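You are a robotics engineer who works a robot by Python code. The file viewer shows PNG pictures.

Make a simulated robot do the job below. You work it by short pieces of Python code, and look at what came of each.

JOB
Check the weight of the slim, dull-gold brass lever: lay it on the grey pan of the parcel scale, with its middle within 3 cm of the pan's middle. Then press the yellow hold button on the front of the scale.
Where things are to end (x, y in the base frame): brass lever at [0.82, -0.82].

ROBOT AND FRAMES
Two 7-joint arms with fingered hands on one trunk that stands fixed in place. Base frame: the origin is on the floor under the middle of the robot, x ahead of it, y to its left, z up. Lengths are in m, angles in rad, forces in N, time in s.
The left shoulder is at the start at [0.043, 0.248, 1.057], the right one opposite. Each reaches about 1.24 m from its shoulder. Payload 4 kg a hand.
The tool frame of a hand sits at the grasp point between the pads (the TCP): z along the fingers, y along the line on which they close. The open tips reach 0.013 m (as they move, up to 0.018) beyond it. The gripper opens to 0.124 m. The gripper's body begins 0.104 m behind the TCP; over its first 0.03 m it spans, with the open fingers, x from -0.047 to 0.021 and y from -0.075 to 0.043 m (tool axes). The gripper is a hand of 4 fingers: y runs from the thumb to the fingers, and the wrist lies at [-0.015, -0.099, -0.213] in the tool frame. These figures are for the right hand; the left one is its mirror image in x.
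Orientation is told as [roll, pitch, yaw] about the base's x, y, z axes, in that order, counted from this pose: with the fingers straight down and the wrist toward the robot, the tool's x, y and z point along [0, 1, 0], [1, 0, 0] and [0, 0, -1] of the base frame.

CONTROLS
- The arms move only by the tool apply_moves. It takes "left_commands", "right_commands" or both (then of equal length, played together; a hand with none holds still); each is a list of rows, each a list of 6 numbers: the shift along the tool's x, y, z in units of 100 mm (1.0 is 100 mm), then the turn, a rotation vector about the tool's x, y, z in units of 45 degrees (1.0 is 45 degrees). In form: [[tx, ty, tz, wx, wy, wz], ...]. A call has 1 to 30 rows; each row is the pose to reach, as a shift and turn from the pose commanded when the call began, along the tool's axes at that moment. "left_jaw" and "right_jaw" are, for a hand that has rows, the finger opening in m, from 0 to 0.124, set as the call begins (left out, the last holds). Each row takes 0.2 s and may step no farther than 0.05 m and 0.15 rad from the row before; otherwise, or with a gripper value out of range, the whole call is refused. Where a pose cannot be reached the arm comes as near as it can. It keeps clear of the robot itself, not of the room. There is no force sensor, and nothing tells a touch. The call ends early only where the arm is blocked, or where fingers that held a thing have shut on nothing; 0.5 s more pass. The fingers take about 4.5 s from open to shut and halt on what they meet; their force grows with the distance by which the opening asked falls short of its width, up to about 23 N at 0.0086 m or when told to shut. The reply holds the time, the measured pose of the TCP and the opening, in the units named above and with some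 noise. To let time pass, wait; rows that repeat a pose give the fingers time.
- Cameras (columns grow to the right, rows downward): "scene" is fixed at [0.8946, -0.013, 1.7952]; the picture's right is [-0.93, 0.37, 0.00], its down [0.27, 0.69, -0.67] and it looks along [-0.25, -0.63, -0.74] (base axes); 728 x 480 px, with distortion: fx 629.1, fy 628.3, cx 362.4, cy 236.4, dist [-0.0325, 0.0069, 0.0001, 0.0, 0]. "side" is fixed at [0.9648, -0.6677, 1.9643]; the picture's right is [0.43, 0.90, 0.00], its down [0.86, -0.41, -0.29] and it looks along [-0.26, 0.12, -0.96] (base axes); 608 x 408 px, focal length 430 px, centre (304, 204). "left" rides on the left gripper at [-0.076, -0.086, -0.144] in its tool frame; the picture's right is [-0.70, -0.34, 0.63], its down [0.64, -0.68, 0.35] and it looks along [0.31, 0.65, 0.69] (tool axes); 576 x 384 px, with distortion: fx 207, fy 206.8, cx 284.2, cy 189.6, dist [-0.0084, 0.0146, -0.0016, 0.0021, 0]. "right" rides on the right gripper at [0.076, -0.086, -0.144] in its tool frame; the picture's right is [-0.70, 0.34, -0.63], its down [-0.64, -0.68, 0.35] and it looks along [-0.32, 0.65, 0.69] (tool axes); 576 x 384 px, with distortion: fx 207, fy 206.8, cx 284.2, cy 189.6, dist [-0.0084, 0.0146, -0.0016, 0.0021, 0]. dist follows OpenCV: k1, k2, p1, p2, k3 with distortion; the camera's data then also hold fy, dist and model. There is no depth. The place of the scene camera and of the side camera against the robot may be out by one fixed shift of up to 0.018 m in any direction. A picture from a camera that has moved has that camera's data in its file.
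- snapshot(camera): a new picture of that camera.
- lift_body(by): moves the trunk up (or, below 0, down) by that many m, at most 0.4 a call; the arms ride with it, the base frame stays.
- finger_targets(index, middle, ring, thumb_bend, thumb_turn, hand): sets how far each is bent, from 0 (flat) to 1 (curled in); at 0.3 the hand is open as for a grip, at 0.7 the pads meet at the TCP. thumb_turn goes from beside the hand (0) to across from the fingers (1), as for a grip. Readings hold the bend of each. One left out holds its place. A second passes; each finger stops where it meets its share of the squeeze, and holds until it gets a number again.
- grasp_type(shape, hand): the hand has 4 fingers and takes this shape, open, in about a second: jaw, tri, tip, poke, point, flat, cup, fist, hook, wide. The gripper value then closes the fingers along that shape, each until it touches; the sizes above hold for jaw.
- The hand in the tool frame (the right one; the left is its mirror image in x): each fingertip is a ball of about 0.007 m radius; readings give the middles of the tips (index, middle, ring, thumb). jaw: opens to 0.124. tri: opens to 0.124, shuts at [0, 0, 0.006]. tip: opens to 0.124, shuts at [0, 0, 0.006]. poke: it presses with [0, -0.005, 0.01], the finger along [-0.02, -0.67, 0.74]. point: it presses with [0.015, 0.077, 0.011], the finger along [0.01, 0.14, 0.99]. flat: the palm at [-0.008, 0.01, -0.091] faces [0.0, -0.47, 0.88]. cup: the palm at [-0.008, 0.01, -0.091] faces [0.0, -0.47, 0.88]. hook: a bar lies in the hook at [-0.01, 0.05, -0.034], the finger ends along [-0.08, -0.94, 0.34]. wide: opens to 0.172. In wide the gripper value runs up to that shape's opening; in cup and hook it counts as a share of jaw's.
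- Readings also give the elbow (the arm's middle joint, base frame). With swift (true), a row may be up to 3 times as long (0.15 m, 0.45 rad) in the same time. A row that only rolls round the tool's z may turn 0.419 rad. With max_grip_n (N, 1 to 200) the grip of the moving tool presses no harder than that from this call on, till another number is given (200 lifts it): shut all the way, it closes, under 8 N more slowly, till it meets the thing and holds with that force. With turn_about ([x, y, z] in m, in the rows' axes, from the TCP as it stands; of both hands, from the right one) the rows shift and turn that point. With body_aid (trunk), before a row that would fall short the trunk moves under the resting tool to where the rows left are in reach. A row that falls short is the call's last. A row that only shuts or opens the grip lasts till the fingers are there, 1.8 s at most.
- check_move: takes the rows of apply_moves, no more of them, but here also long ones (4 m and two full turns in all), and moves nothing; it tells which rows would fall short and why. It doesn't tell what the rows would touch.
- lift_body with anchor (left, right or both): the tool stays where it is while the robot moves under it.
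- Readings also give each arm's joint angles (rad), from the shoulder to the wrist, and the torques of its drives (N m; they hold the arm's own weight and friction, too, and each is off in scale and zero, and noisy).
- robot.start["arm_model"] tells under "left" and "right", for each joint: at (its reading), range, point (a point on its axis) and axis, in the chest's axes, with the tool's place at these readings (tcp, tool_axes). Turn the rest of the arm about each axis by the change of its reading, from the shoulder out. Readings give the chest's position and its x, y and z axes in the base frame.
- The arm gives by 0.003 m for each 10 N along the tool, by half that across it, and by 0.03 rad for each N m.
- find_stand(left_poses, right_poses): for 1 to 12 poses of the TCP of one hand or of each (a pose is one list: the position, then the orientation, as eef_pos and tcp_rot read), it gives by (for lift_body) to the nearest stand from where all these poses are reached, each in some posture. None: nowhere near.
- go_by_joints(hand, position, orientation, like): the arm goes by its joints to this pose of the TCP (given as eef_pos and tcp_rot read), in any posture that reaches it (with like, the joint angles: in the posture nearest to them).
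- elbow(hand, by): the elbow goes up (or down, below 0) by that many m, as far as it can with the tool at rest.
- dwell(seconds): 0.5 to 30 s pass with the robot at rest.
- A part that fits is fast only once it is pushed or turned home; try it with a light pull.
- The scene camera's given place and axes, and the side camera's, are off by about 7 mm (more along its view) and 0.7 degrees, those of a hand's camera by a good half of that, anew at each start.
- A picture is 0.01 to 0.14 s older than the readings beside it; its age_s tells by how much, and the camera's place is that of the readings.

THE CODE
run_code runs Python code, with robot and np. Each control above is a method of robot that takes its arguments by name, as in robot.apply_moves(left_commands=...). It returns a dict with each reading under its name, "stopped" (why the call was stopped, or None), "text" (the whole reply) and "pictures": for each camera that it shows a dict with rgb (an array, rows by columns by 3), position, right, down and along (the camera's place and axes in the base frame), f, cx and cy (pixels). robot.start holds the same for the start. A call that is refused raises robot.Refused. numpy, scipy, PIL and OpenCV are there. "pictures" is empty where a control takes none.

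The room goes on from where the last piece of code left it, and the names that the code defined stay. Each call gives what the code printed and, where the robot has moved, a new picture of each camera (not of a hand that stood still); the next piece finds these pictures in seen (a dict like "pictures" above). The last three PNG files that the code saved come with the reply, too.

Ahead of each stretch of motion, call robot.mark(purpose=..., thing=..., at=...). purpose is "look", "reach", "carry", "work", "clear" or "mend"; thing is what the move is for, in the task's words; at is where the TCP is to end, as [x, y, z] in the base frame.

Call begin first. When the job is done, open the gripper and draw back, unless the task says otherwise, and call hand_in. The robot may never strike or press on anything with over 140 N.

Request:
begin()

```text
The code runs in /workdir/runs/start0.
clock: 0.0
left_eef_pos: [0.6254, -0.0992, 1.2078]
left_tcp_rot: [0.001, 0.0, 0.001]
left_opening: 0.1238
left_shape: jaw
left_bend: [0.3, 0.3, 0.3, 0.3, 0.98]
left_fingertips: [[-0.0083, 0.0693, 0.0051], [0.0087, 0.0686, 0.0053], [0.0262, 0.0702, -0.0001], [0.0006, -0.069, 0.0017]]
left_joint angles: [1.96, 0.246, -1.065, 1.785, 1.222, -2.016, 1.358]
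left_joint torques: [37.15, -0.82, 13.19, -4.67, -0.07, 0.07, 0.55]
left_elbow: [0.5357, 0.3419, 1.1899]
right_eef_pos: [0.5661, -0.6925, 1.1928]
right_tcp_rot: [0.002, 0.002, -0.002]
right_opening: 0.1238
right_shape: jaw
right_bend: [0.3, 0.3, 0.3, 0.3, 0.98]
right_fingertips: [[0.0086, 0.0693, 0.0042], [-0.0084, 0.0686, 0.0054], [-0.0261, 0.0705, 0.0002], [0.0005, -0.0689, 0.0007]]
right_joint angles: [1.25, 1.321, -0.173, 1.709, 1.374, -1.874, 0.182]
right_joint torques: [22.97, 18.62, 13.23, 1.79, -0.23, 1.16, 0.09]
right_elbow: [0.1769, -0.7538, 1.0281]
trunk travel left (down, up): [-0.221, 0.257]
chest position: [0.0081, -0.005, 1.0612]
chest axes: [[0.9867, 0.0005, -0.1623], [0.0002, 1.0, 0.0043], [0.1623, -0.0043, 0.9867]]
at 0 s; pictures: scene, right, left, side
```

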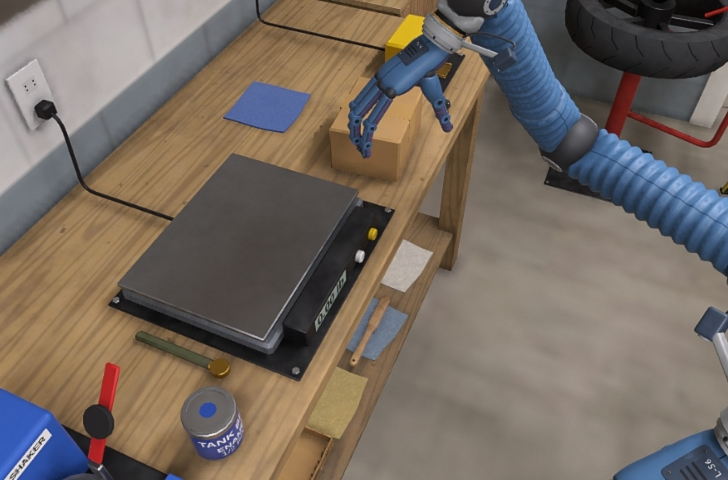

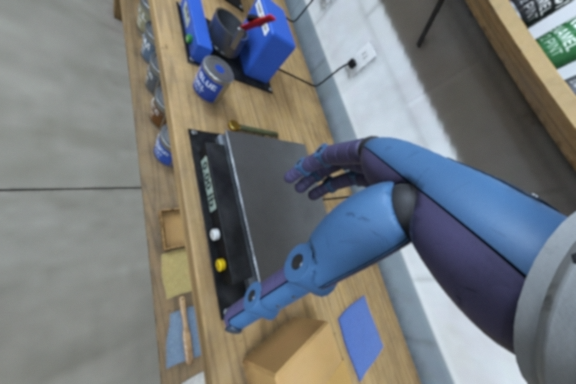

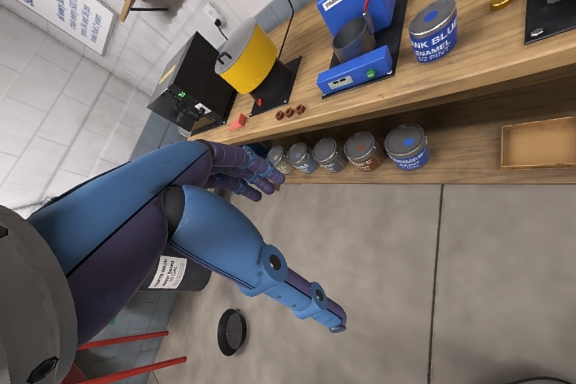

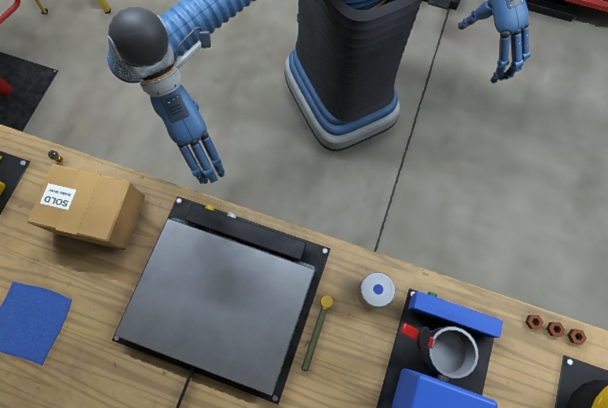

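```python
from PIL import Image
import cv2, pprint
S=robot.start
print(S.keys())
for k,p in S['pictures'].items():
    print(k,{a:(b if a!='rgb' else b.shape) for a,b in p.items()})
pprint.pprint(S['arm_model'])
def crop(p,box,s,name):
    im=Image.fromarray(p['rgb']).crop(box)
    im=im.resize((int(im.width*s),int(im.height*s)),Image.BICUBIC); im.save(name)
crop(S['pictures']['scene'],(90,130,420,470),3.5,'a.png')
crop(S['pictures']['side'],(100,170,420,408),4,'b.png')
crop(S['pictures']['right'],(150,80,360,340),4.5,'c.png')
```

```text
dict_keys(['stopped', 'text', 'clock', 'left_eef_pos', 'left_tcp_rot', 'left_opening', 'left_shape', 'left_bend', 'left_fingertips', 'left_joint angles', 'left_joint torques', 'left_elbow', 'right_eef_pos', 'right_tcp_rot', 'right_opening', 'right_shape', 'right_bend', 'right_fingertips', 'right_joint angles', 'right_joint torques', 'right_elbow', 'trunk travel left (down, up)', 'chest position', 'chest axes', 'pictures', 'arm_model'])
scene {'position': array([ 0.8946, -0.013 ,  1.7952]), 'right': array([-0.9288,  0.3706,  0.    ]), 'down': array([ 0.2738,  0.6863, -0.6738]), 'along': array([-0.2497, -0.6258, -0.7389]), 'f': 629.1, 'cx': 362.4, 'cy': 236.4, 'fy': 628.3, 'dist': array([-0.0325,  0.0069,  0.0001,  0.    ,  0.    ]), 'model': 'radial', 'age_s': 0.028, 'rgb': (480, 728, 3)}
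right {'position': array([ 0.4814, -0.6163,  1.3377]), 'right': array([ 0.3368, -0.6974,  0.6326]), 'down': array([-0.6827, -0.6436, -0.3461]), 'along': array([ 0.6484, -0.3153, -0.6928]), 'f': 207.0, 'cx': 284.2, 'cy': 189.6, 'fy': 206.8, 'dist': array([-0.0084,  0.0146, -0.0016,  0.0021,  0.    ]), 'model': 'radial', 'age_s': 0.023, 'rgb': (384, 576, 3)}
left {'position': array([ 0.5399, -0.1737,  1.3515]), 'right': array([-0.3372, -0.6952, -0.6348]), 'down': array([-0.6817,  0.6454, -0.3447]), 'along': array([ 0.6493,  0.3165, -0.6915]), 'f': 207.0, 'cx': 284.2, 'cy': 189.6, 'fy': 206.8, 'dist': array([-0.0084,  0.0146, -0.0016,  0.0021,  0.    ]), 'model': 'radial', 'age_s': 0.047, 'rgb': (384, 576, 3)}
side {'position': array([ 0.9648, -0.6677,  1.9643]), 'right': array([0.43  , 0.9028, 0.    ]), 'down': array([ 0.8645, -0.4117, -0.2883]), 'along': array([-0.2603,  0.124 , -0.9575]), 'f': 430.3, 'cx': 304.0, 'cy': 204.0, 'age_s': 0.026, 'rgb': (408, 608, 3)}
{'left': {'at': [1.96018,
                 0.24522,
                 -1.06483,
                 1.78565,
                 1.22138,
                 -2.01516,
                 1.35699],
          'axis': [[-0.0007, -1.0, 0.0043],
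                   [-0.3841, 0.0042, 0.9233],
                   [-0.8959, -0.2437, -0.3715],
                   [0.4443, -0.4737, -0.7605],
                   [0.1818, 0.8788, -0.4412],
                   [-0.6721, -0.2164, -0.7081],
                   [-0.7262, 0.0061, 0.6875]],
          'point': [[0.0348, 0.1673, 0.0007],
                    [0.0348, 0.2526, 0.0003],
                    [0.1746, 0.2907, 0.0583],
                    [0.501, 0.3484, 0.213],
                    [0.5052, 0.2156, 0.2982],
                    [0.4458, -0.0713, 0.4422],
                    [0.4858, -0.0716, 0.4044]],
          'range': [[-1.15192, 2.96706],
                    [-0.40143, 2.56563],
                    [-2.56563, 2.56563],
                    [0.03491, 2.51327],
                    [-2.86234, 2.86234],
                    [-2.00713, 2.00713],
                    [-3.00197, 3.00197]],
          'slides': [False, False, False, False, False, False, False],
          'tcp': [0.579, -0.0879, 0.2485],
          'tool_axes': [[0.0014, 1.0, -0.0074],
                        [0.9861, -0.0001, 0.1662],
                        [0.1662, -0.0075, -0.9861]]},
 'right': {'at': [1.24896,
                  1.32191,
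                  -0.17226,
                  1.7085,
                  1.37445,
                  -1.87466,
                  0.18169],
           'axis': [[-0.0007, -1.0, 0.0043],
                    [-0.3118, -0.0038, -0.9501],
                    [0.2333, -0.9697, -0.0727],
                    [-0.854, -0.2401, 0.4617],
                    [0.4287, 0.1783, 0.8857],
                    [0.1226, -0.9827, 0.1385],
                    [0.7258, -0.0064, -0.6878]],
           'point': [[0.0345, -0.1582, 0.0021],
                     [0.0345, -0.2435, 0.0024],
                     [0.0709, -0.3947, -0.0089],
                     [0.1728, -0.746, -0.003],
                     [0.2494, -0.7535, 0.1348],
                     [0.3894, -0.6953, 0.4239],
                     [0.4293, -0.6957, 0.3861]],
           'range': [[-1.15192, 2.96706],
                     [-0.40143, 2.56563],
                     [-2.56563, 2.56563],
                     [0.03491, 2.51327],
                     [-2.86234, 2.86234],
                     [-2.00713, 2.00713],
                     [-3.00197, 3.00197]],
           'slides': [False, False, False, False, False, False, False],
           'tcp': [0.5224, -0.682, 0.23],
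           'tool_axes': [[0.0017, 1.0, -0.0075],
                         [0.9862, -0.0004, 0.1657],
                         [0.1657, -0.0077, -0.9861]]}}
at 0 s; pictures: a.png, b.png, c.png
```

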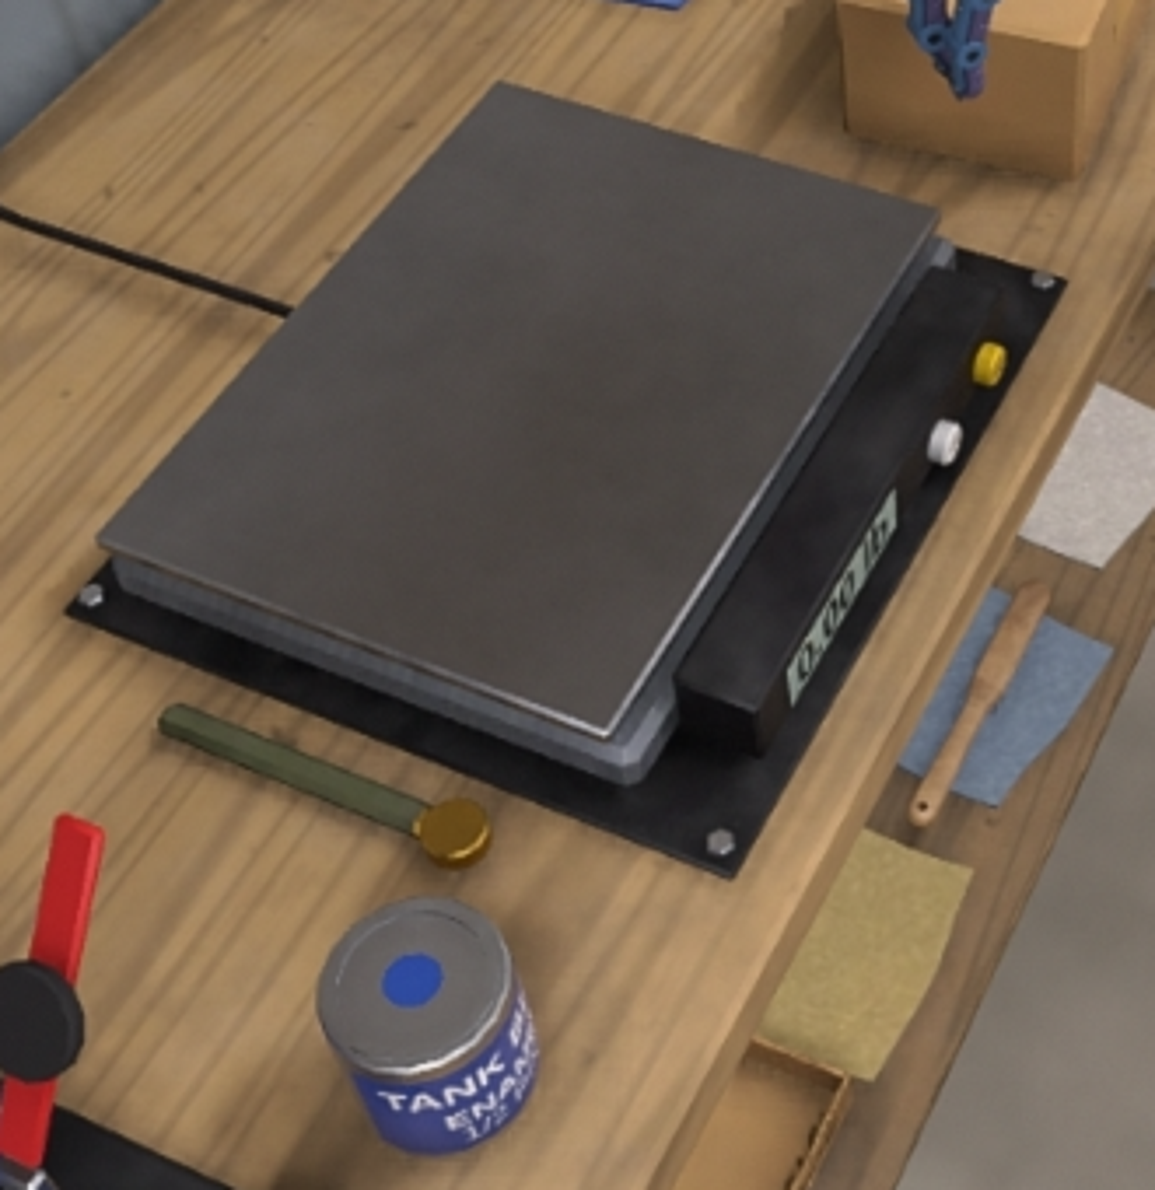

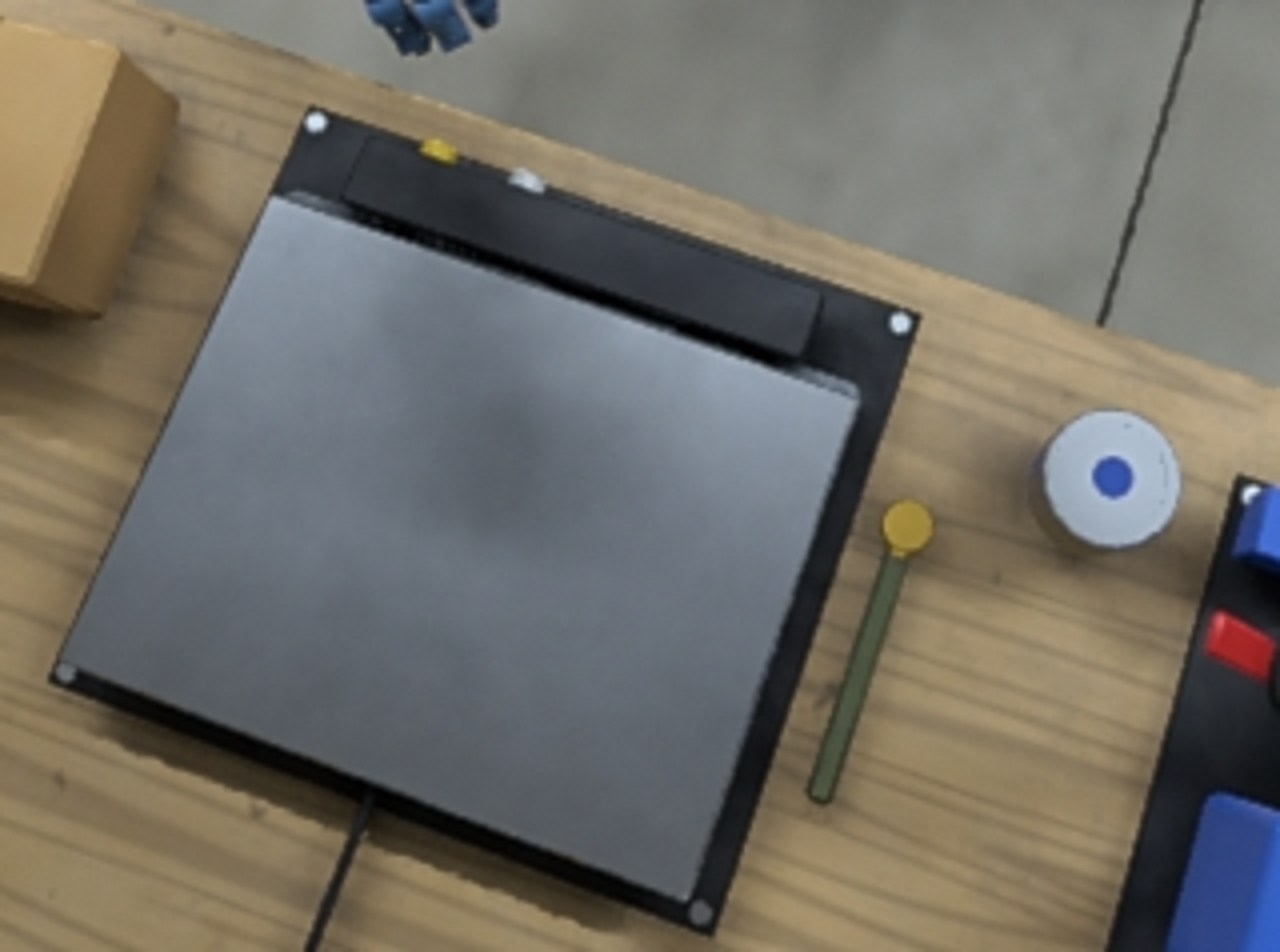

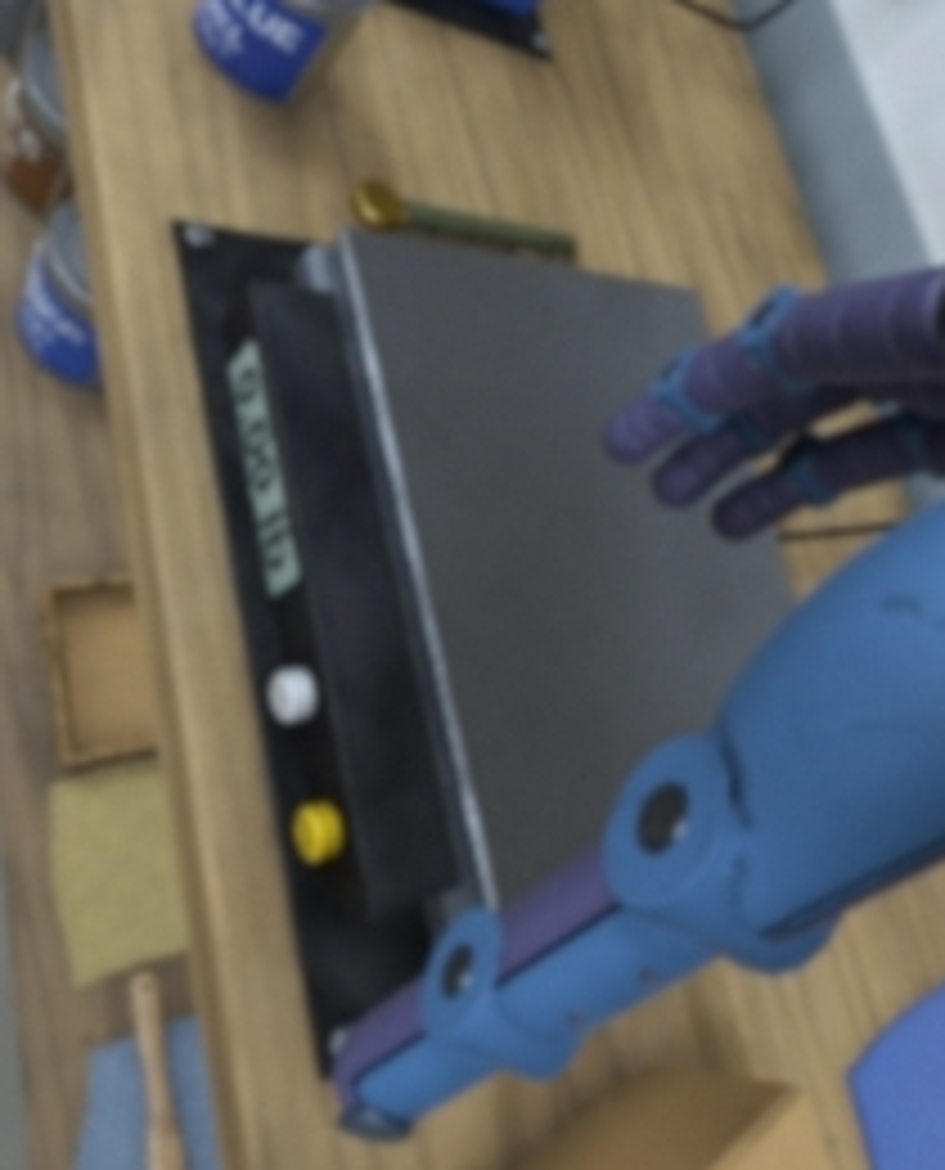

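```python
P=S['pictures']
def Kd(p):
    K=np.array([[p['f'],0,p['cx']],[0,p.get('fy',p['f']),p['cy']],[0,0,1.]])
    d=np.array(p.get('dist',np.zeros(5)),float)
    return K,d
def ray(p,uv):
    K,d=Kd(p)
    n=cv2.undistortPointsIter(np.array([[uv]],float),K,d,None,None,(3,50,1e-10))[0,0]
    v=p['right']*n[0]+p['down']*n[1]+p['along']
    return np.array(p['position']),v/np.linalg.norm(v)
def proj(p,X):
    K,d=Kd(p)
    X=np.atleast_2d(X)-p['position']
    c=np.stack([X@p['right'],X@p['down'],X@p['along']],1)
    return cv2.projectPoints(c,np.zeros(3),np.zeros(3),K,d)[0][:,0]
def tri(obs):
    A=np.zeros((3,3));b=np.zeros(3)
    rs=[ray(p,uv) for p,uv in obs]
    for o,v in rs:
        M=np.eye(3)-np.outer(v,v);A+=M;b+=M@o
    X=np.linalg.solve(A,b)
    return X,[round(float(np.linalg.norm(np.cross(X-o,v))),4) for o,v in rs]
def onz(p,uv,z):
    o,v=ray(p,uv);return o+v*(z-o[2])/v[2]
def a(u,v): return (90+(u+.5)/3.5-.5,130+(v+.5)/3.5-.5)
def b(u,v): return (100+(u+.5)/4-.5,170+(v+.5)/4-.5)
def c(u,v): return (150+(u+.5)/4.5-.5,80+(v+.5)/4.5-.5)
pts={'panFL':(a(607,728),b(858,401),c(347,230)),
'panFR':(a(939,209),b(274,196),None),
'panBR':(a(499,81),b(66,660),None),
'panBL':(a(98,540),b(688,900),c(695,288)),
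'boltFL':(a(720,841),b(900,322),c(197,236)),
'boltFR':(a(1043,279),b(316,122),None),
'boltBL':(a(91,595),b(700,912),None),
'plateFL':(a(733,877),b(921,313),c(174,220)),
'plateFR':(a(1068,280),b(310,104),None),
'plateBL':(a(64,611),b(713,936),None),
'boss':(a(455,828),b(907,525),c(375,201)),
'end':(a(166,714),b(819,798),c(575,243)),
'yellow':(a(990,364),b(438,151),c(318,832)),
'white':(a(945,442),b(527,181),c(292,695)),
'can':(a(412,980),b(1112,476),None),
}
for k,v in pts.items():
    ob=[(P[n],uv) for n,uv in zip(['scene','side','right'],v) if uv is not None]
    print(k,np.round(tri(ob[:2])[0],4),tri(ob[:2])[1], (np.round(tri(ob)[0],4),tri(ob)[1]) if len(ob)>2 else '')
crop(P['side'],(0,110,160,270),6,'a.png')
crop(P['scene'],(120,310,250,400),9,'b.png')
crop(P['left'],(300,0,576,130),4.5,'c.png')
```

```text
panFL [ 0.8408 -0.5847  0.9495] [0.0046, 0.0046] (array([ 0.8431, -0.5837,  0.9599]), [0.0079, 0.0038, 0.0047])
panFR [ 0.5731 -0.8527  0.9433] [0.0044, 0.0044] 
panBR [ 0.7775 -1.0547  0.9426] [0.0058, 0.0058] 
panBL [ 1.0445 -0.787   0.9438] [0.0052, 0.0052] (array([ 1.0441, -0.7803,  0.958 ]), [0.008, 0.0063, 0.0039])
boltFL [ 0.8045 -0.536   0.9059] [0.0029, 0.0029] (array([ 0.8075, -0.5341,  0.918 ]), [0.0064, 0.0036, 0.004])
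boltFR [ 0.5225 -0.8186  0.9008] [0.0039, 0.0039] 
boltBL [ 1.0577 -0.7879  0.9048] [0.004, 0.004] 
plateFL [ 0.8038 -0.5205  0.898 ] [0.0029, 0.0029] (array([ 0.8078, -0.5192,  0.9128]), [0.008, 0.0034, 0.0057])
plateFR [ 0.5064 -0.8187  0.894 ] [0.0038, 0.0038] 
plateBL [ 1.0726 -0.7869  0.8999] [0.004, 0.004] 
boss [ 0.9166 -0.587   0.9067] [0.0034, 0.0034] (array([ 0.9178, -0.5834,  0.9192]), [0.0059, 0.0051, 0.0035])
end [ 1.0324 -0.701   0.9052] [0.0036, 0.0036] (array([ 1.0323, -0.6966,  0.9179]), [0.0065, 0.0047, 0.0035])
yellow [ 0.582  -0.753   0.9197] [0.0034, 0.0034] (array([ 0.5911, -0.7465,  0.9371]), [0.0093, 0.0051, 0.0066])
white [ 0.625  -0.7097  0.9207] [0.0032, 0.0032] (array([ 0.6328, -0.7043,  0.9375]), [0.0087, 0.0048, 0.0061])
can [ 0.9462 -0.4765  0.9815] [0.0024, 0.0024]
at 0 s; pictures: a.png, b.png, c.png
```

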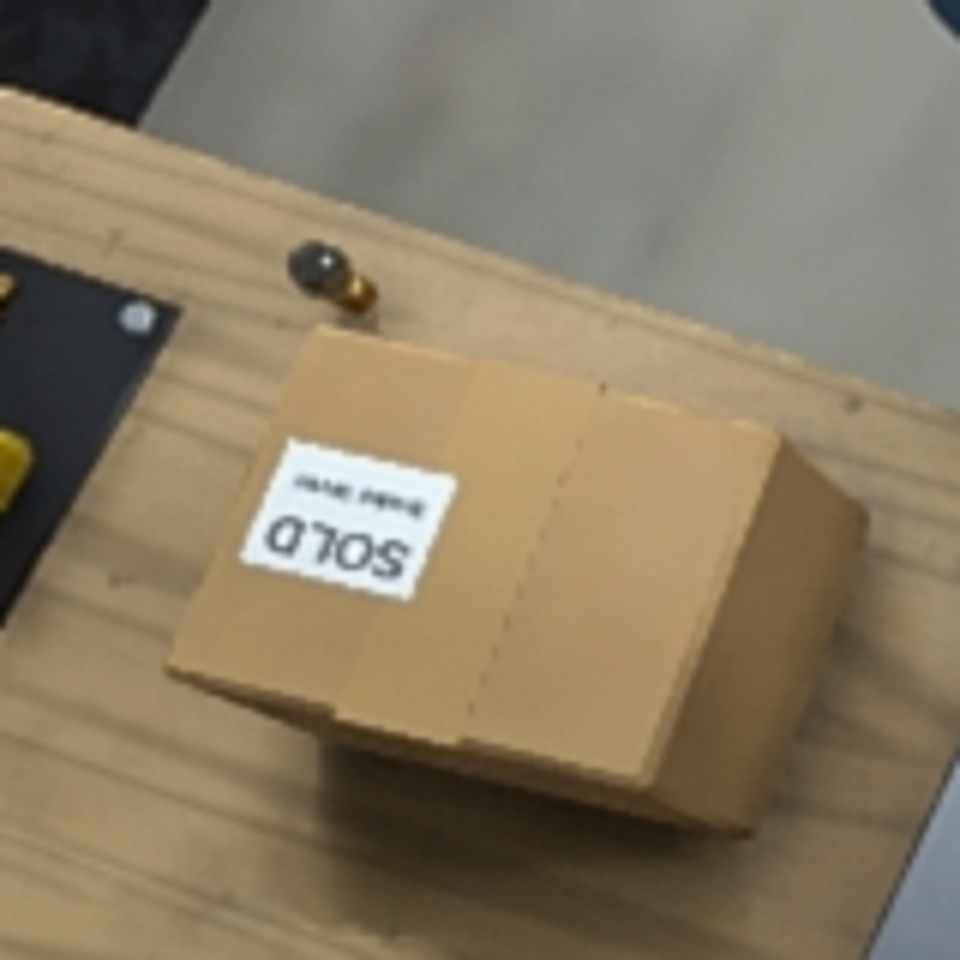

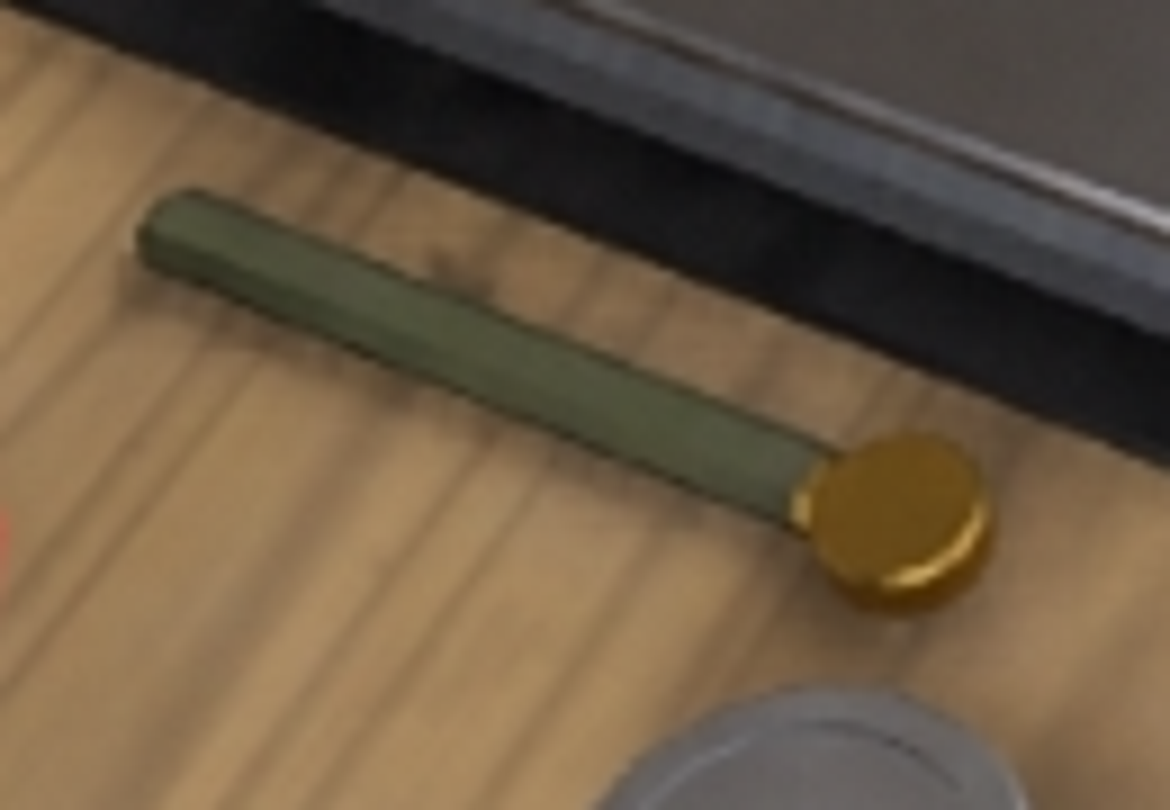

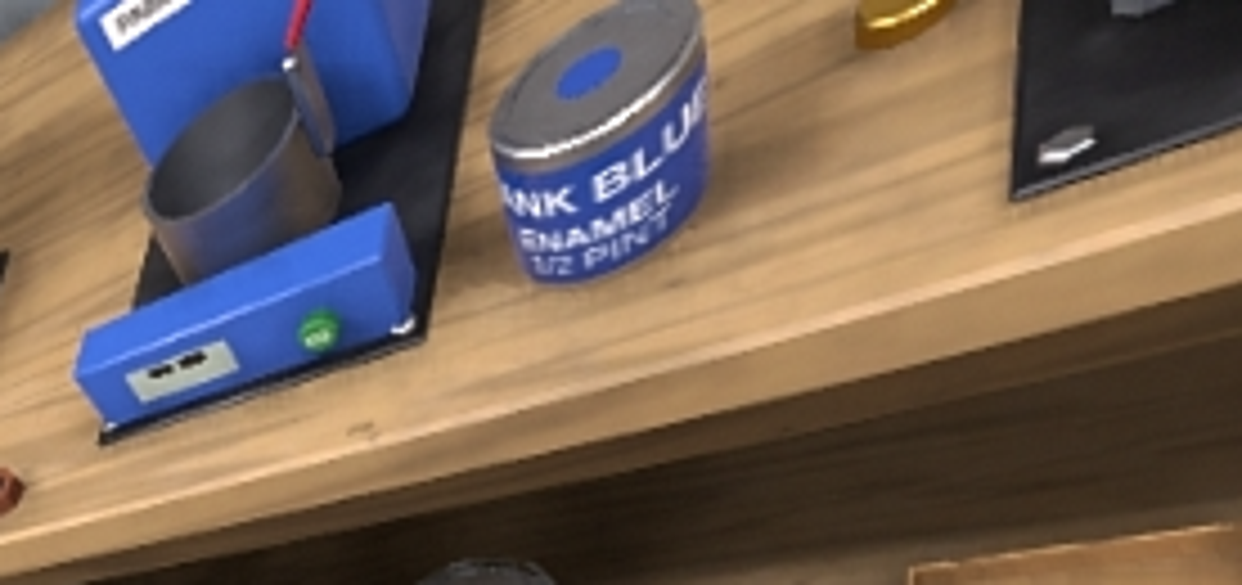

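```python
from scipy.spatial.transform import Rotation as Rot
from PIL import ImageDraw
R0=np.array([[0,1,0],[1,0,0],[0,0,-1.]]).T
def Rof(rpy): return Rot.from_euler('xyz',rpy).as_matrix()@R0
def rpyof(R): return Rot.from_matrix(R@R0.T).as_euler('xyz')
def tips(r,h): return np.array(r[h+'_eef_pos'])+np.array(r[h+'_fingertips'])@Rof(r[h+'_tcp_rot']).T
def over(p,box,s,name,X=None,rgb=None):
    im=Image.fromarray(p['rgb'] if rgb is None else rgb).crop(box)
    im=im.resize((int(im.width*s),int(im.height*s)),Image.BICUBIC)
    d=ImageDraw.Draw(im)
    if X is not None:
        for u,v in proj(p,X):
            u=(u+.5-box[0])*s-.5;v=(v+.5-box[1])*s-.5
            d.ellipse([u-3,v-3,u+3,v+3],outline=(255,0,0))
    if name: im.save(name)
    return im
def avg(cam,n=6):
    ps=[robot.snapshot(camera=cam)['pictures'][cam] for i in range(n)]
    p=dict(ps[-1]);p['rgb']=np.mean([q['rgb'] for q in ps],0).round().astype(np.uint8)
    for k in ['position','right','down','along']: p[k]=np.mean([q[k] for q in ps],0)
    return p
def hcat(ims,name):
    W=sum(i.width for i in ims);H=max(i.height for i in ims)
    o=Image.new('RGB',(W,H));x=0
    for i in ims:o.paste(i,(x,0));x+=i.width
    o.save(name)
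P0={k:avg(k) for k in ['scene','side','right','left']}
tr=tips(S,'right');tl=tips(S,'left')
over(P0['scene'],(335,90,465,175),9,'a.png',tr)
hcat([over(P0['side'],(175,130,240,195),9,None,tr),over(P0['side'],(450,10,540,95),9,None,tl)],'b.png')
hcat([over(P0['right'],(210,140,350,345),5,None,tr),over(P0['left'],(220,140,360,345),5,None,tl)],'c.png')
r=robot.snapshot(camera='side');print(r['text'])
```

```text
taken
at 0 s; pictures: a.png, b.png, c.png
```

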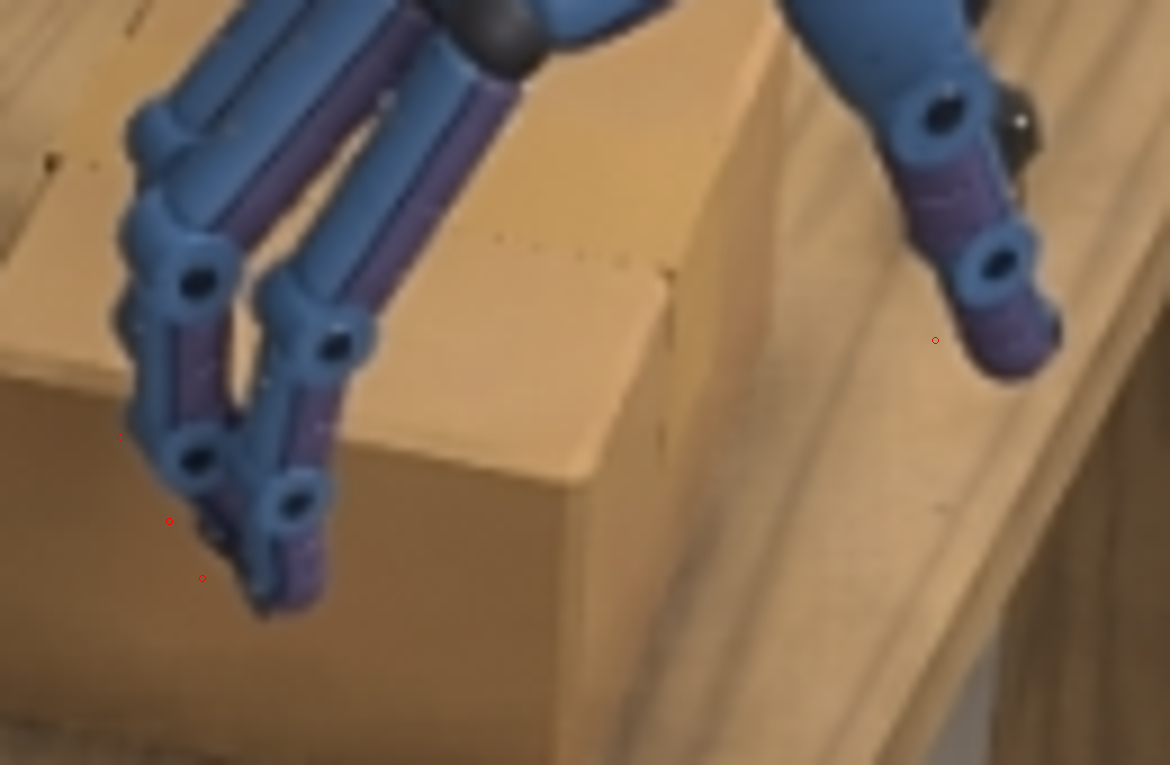

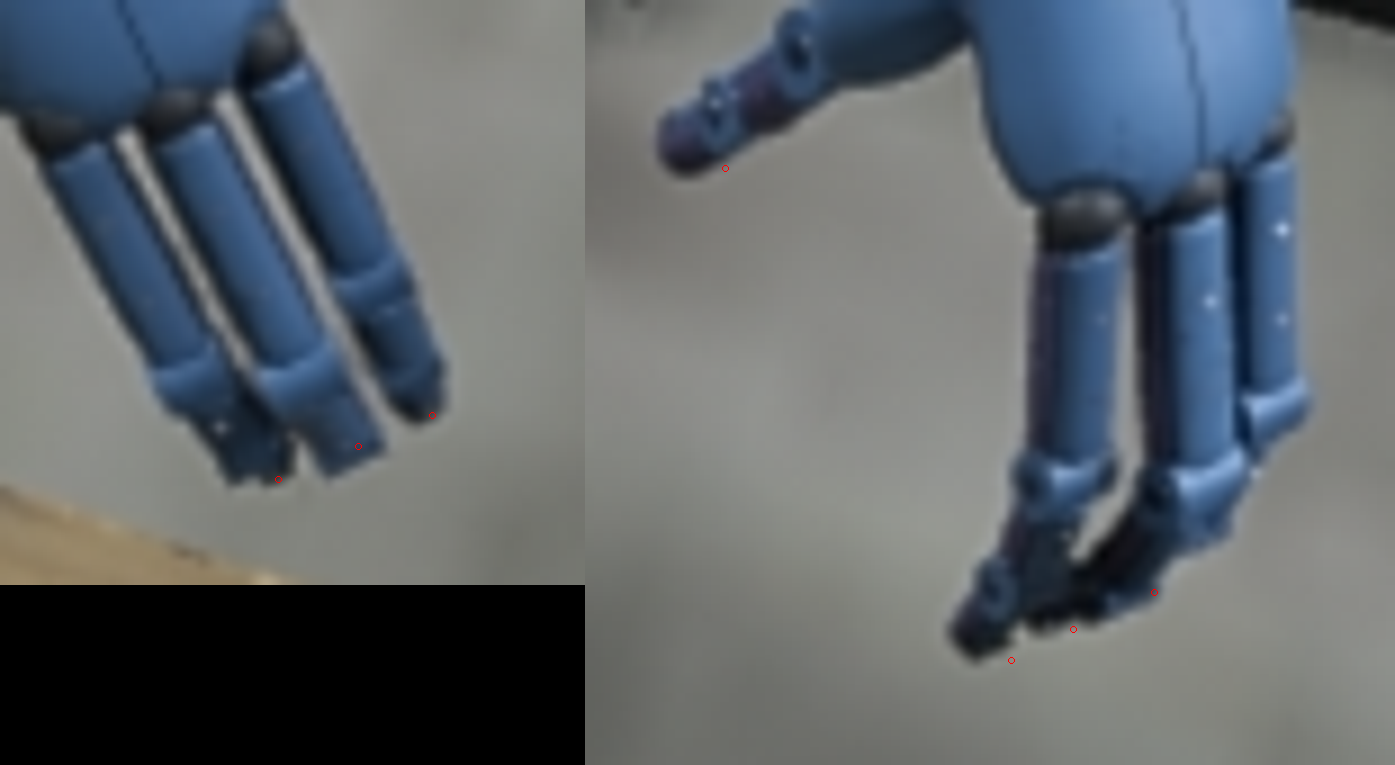

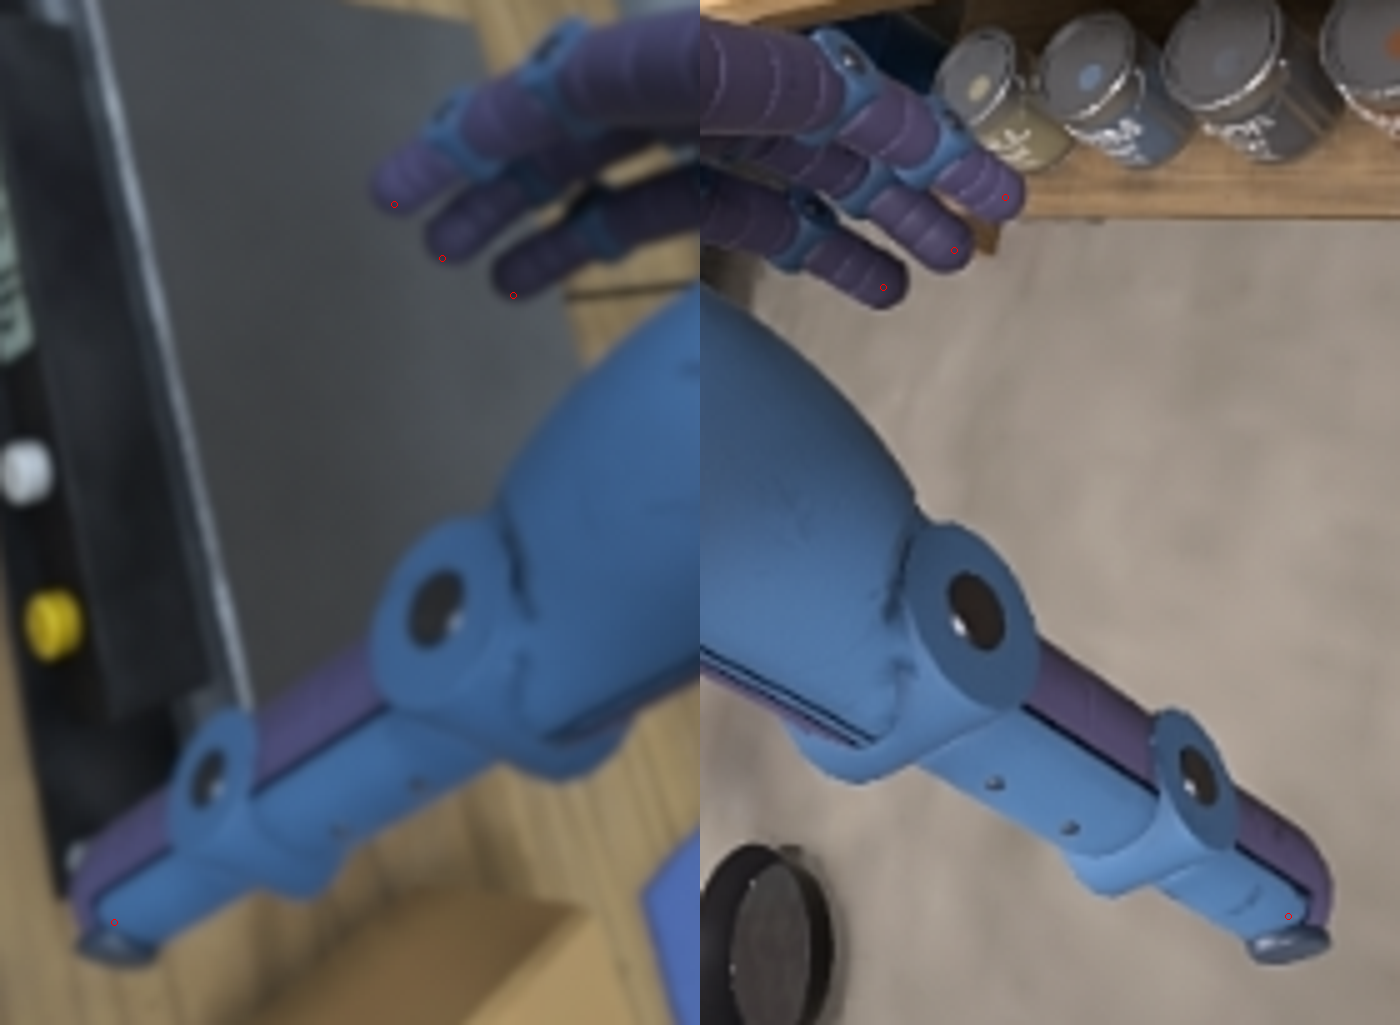

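```python
over(P0['left'],(260,0,576,180),4.5,'a.png')
over(P0['side'],(300,230,608,408),4.5,'b.png')
over(P0['right'],(130,0,400,200),5,'c.png')
```

```text
at 0 s; pictures: a.png, b.png, c.png
```

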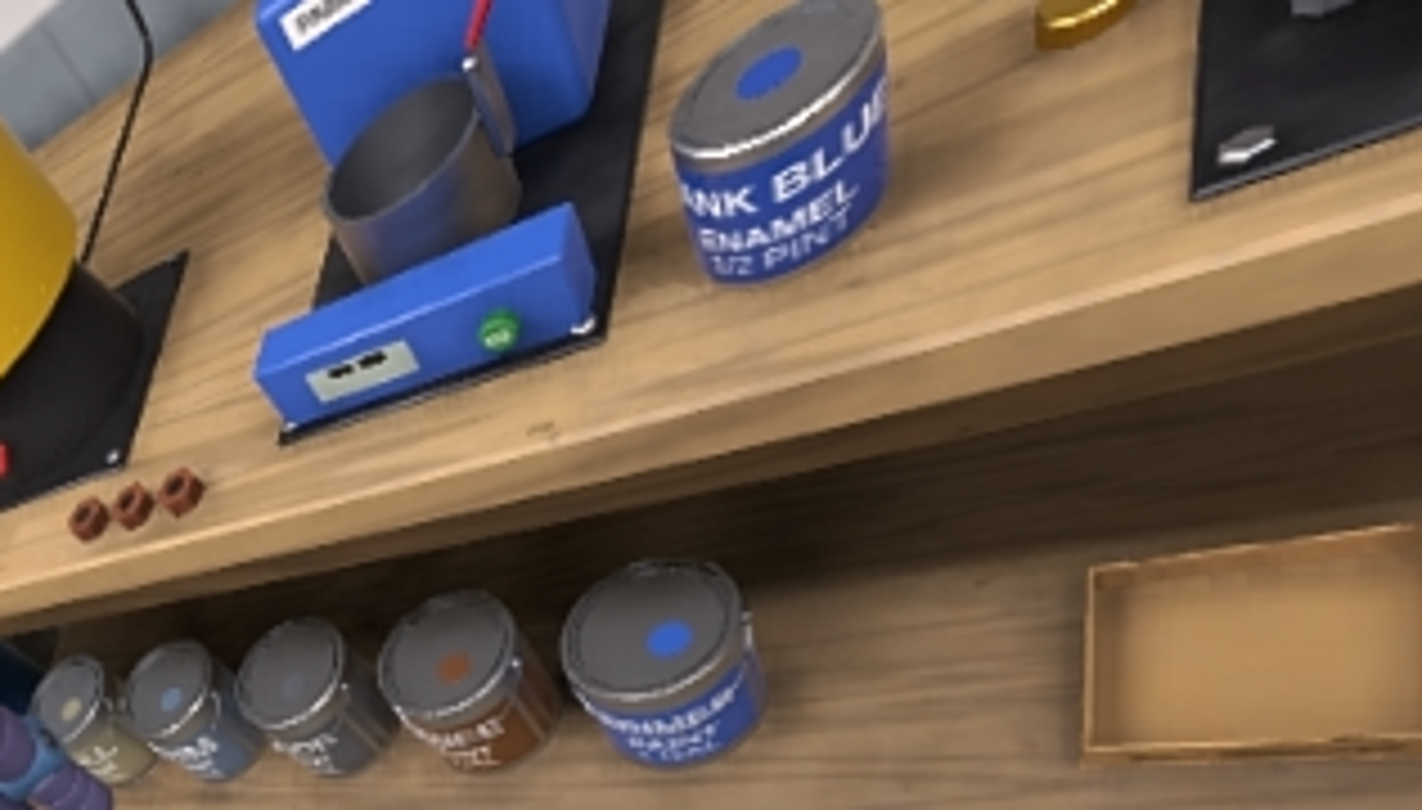

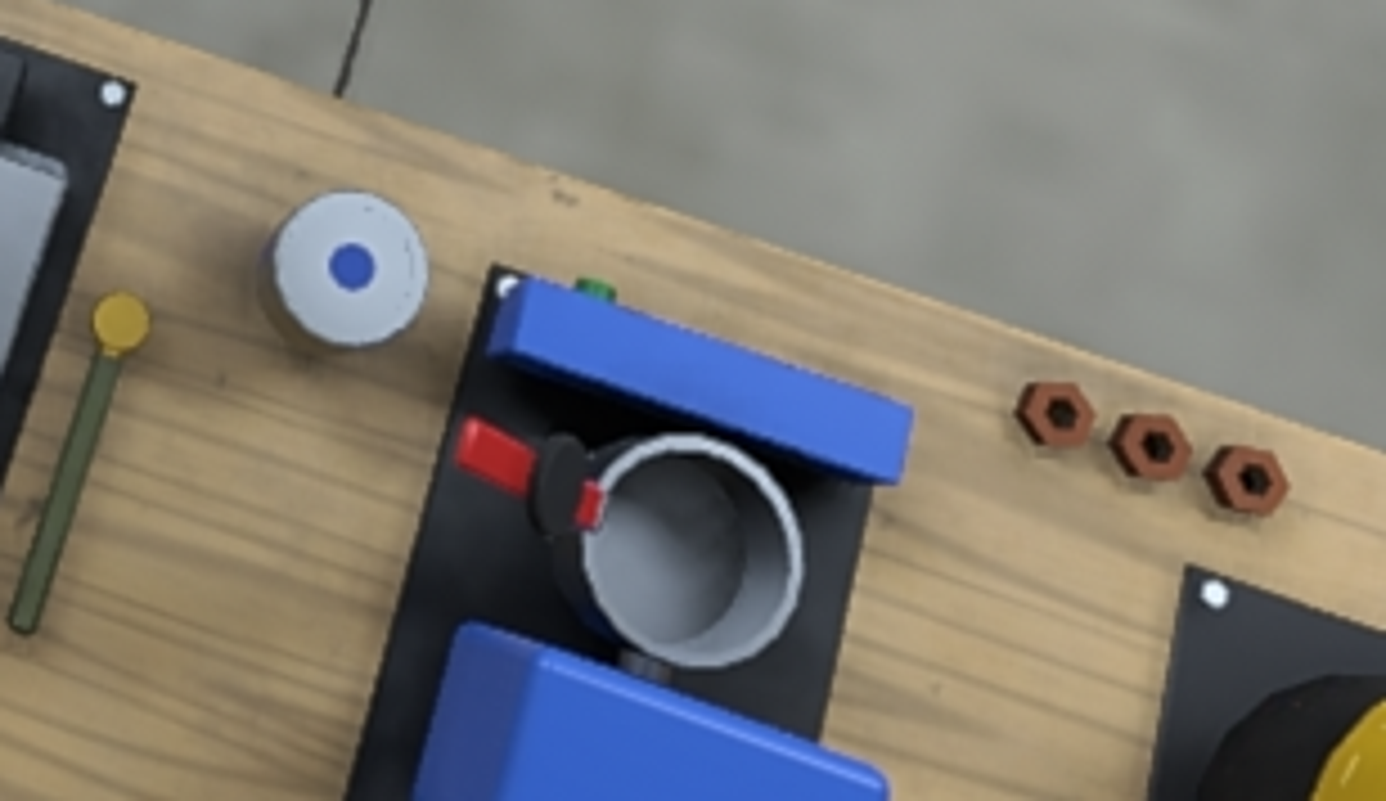

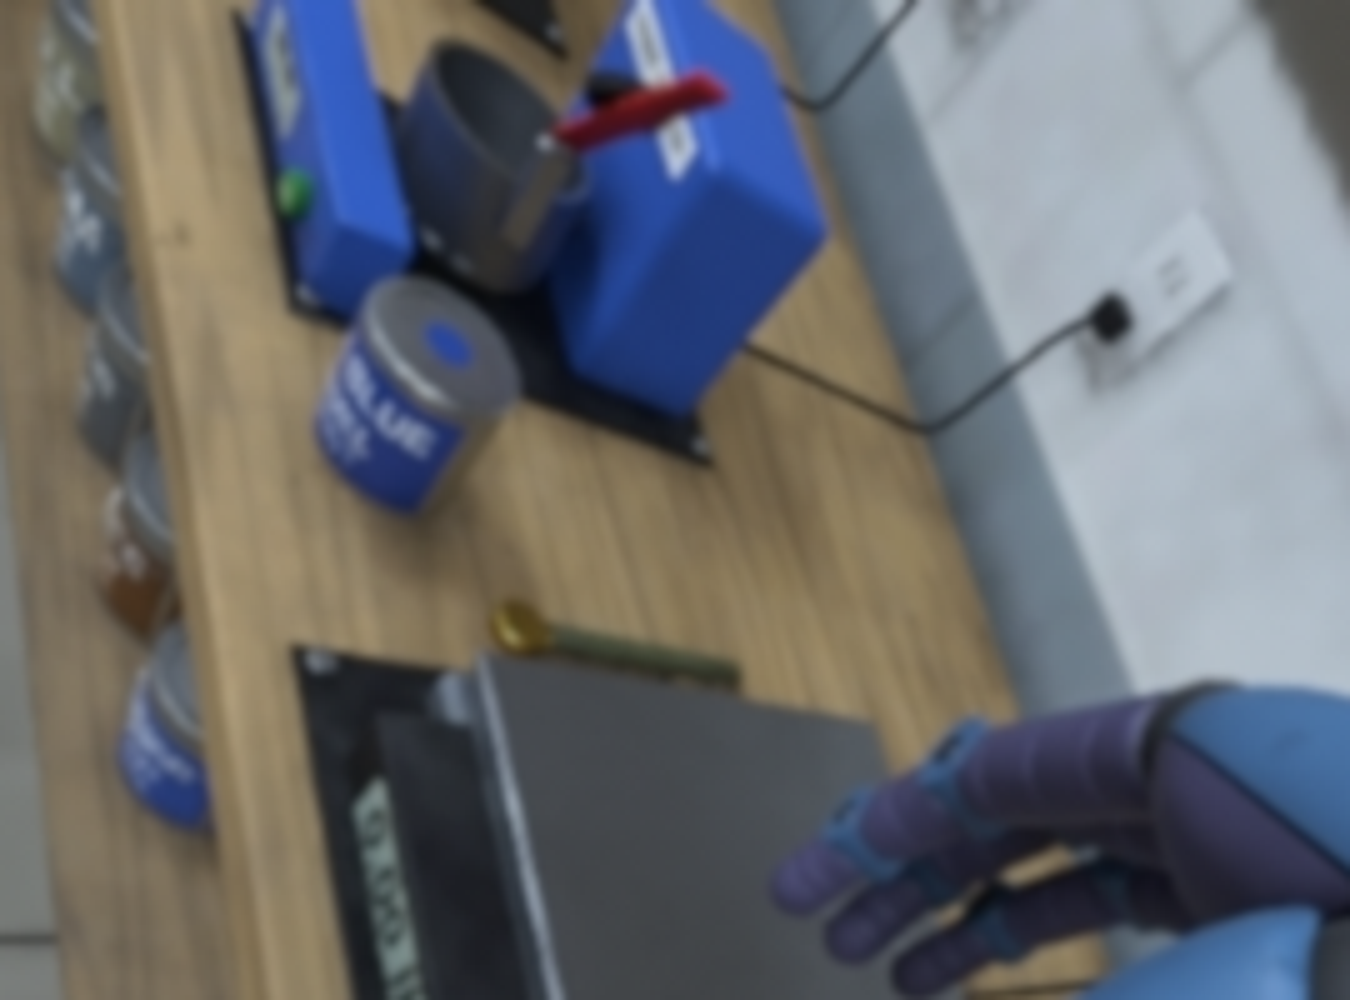

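```python
over(P0['right'],(140,190,410,384),5,'a.png')
over(P0['scene'],(0,30,480,250),3,'b.png')
over(P0['side'],(0,140,250,408),4.5,'c.png')
```

```text
at 0 s; pictures: a.png, b.png, c.png
```

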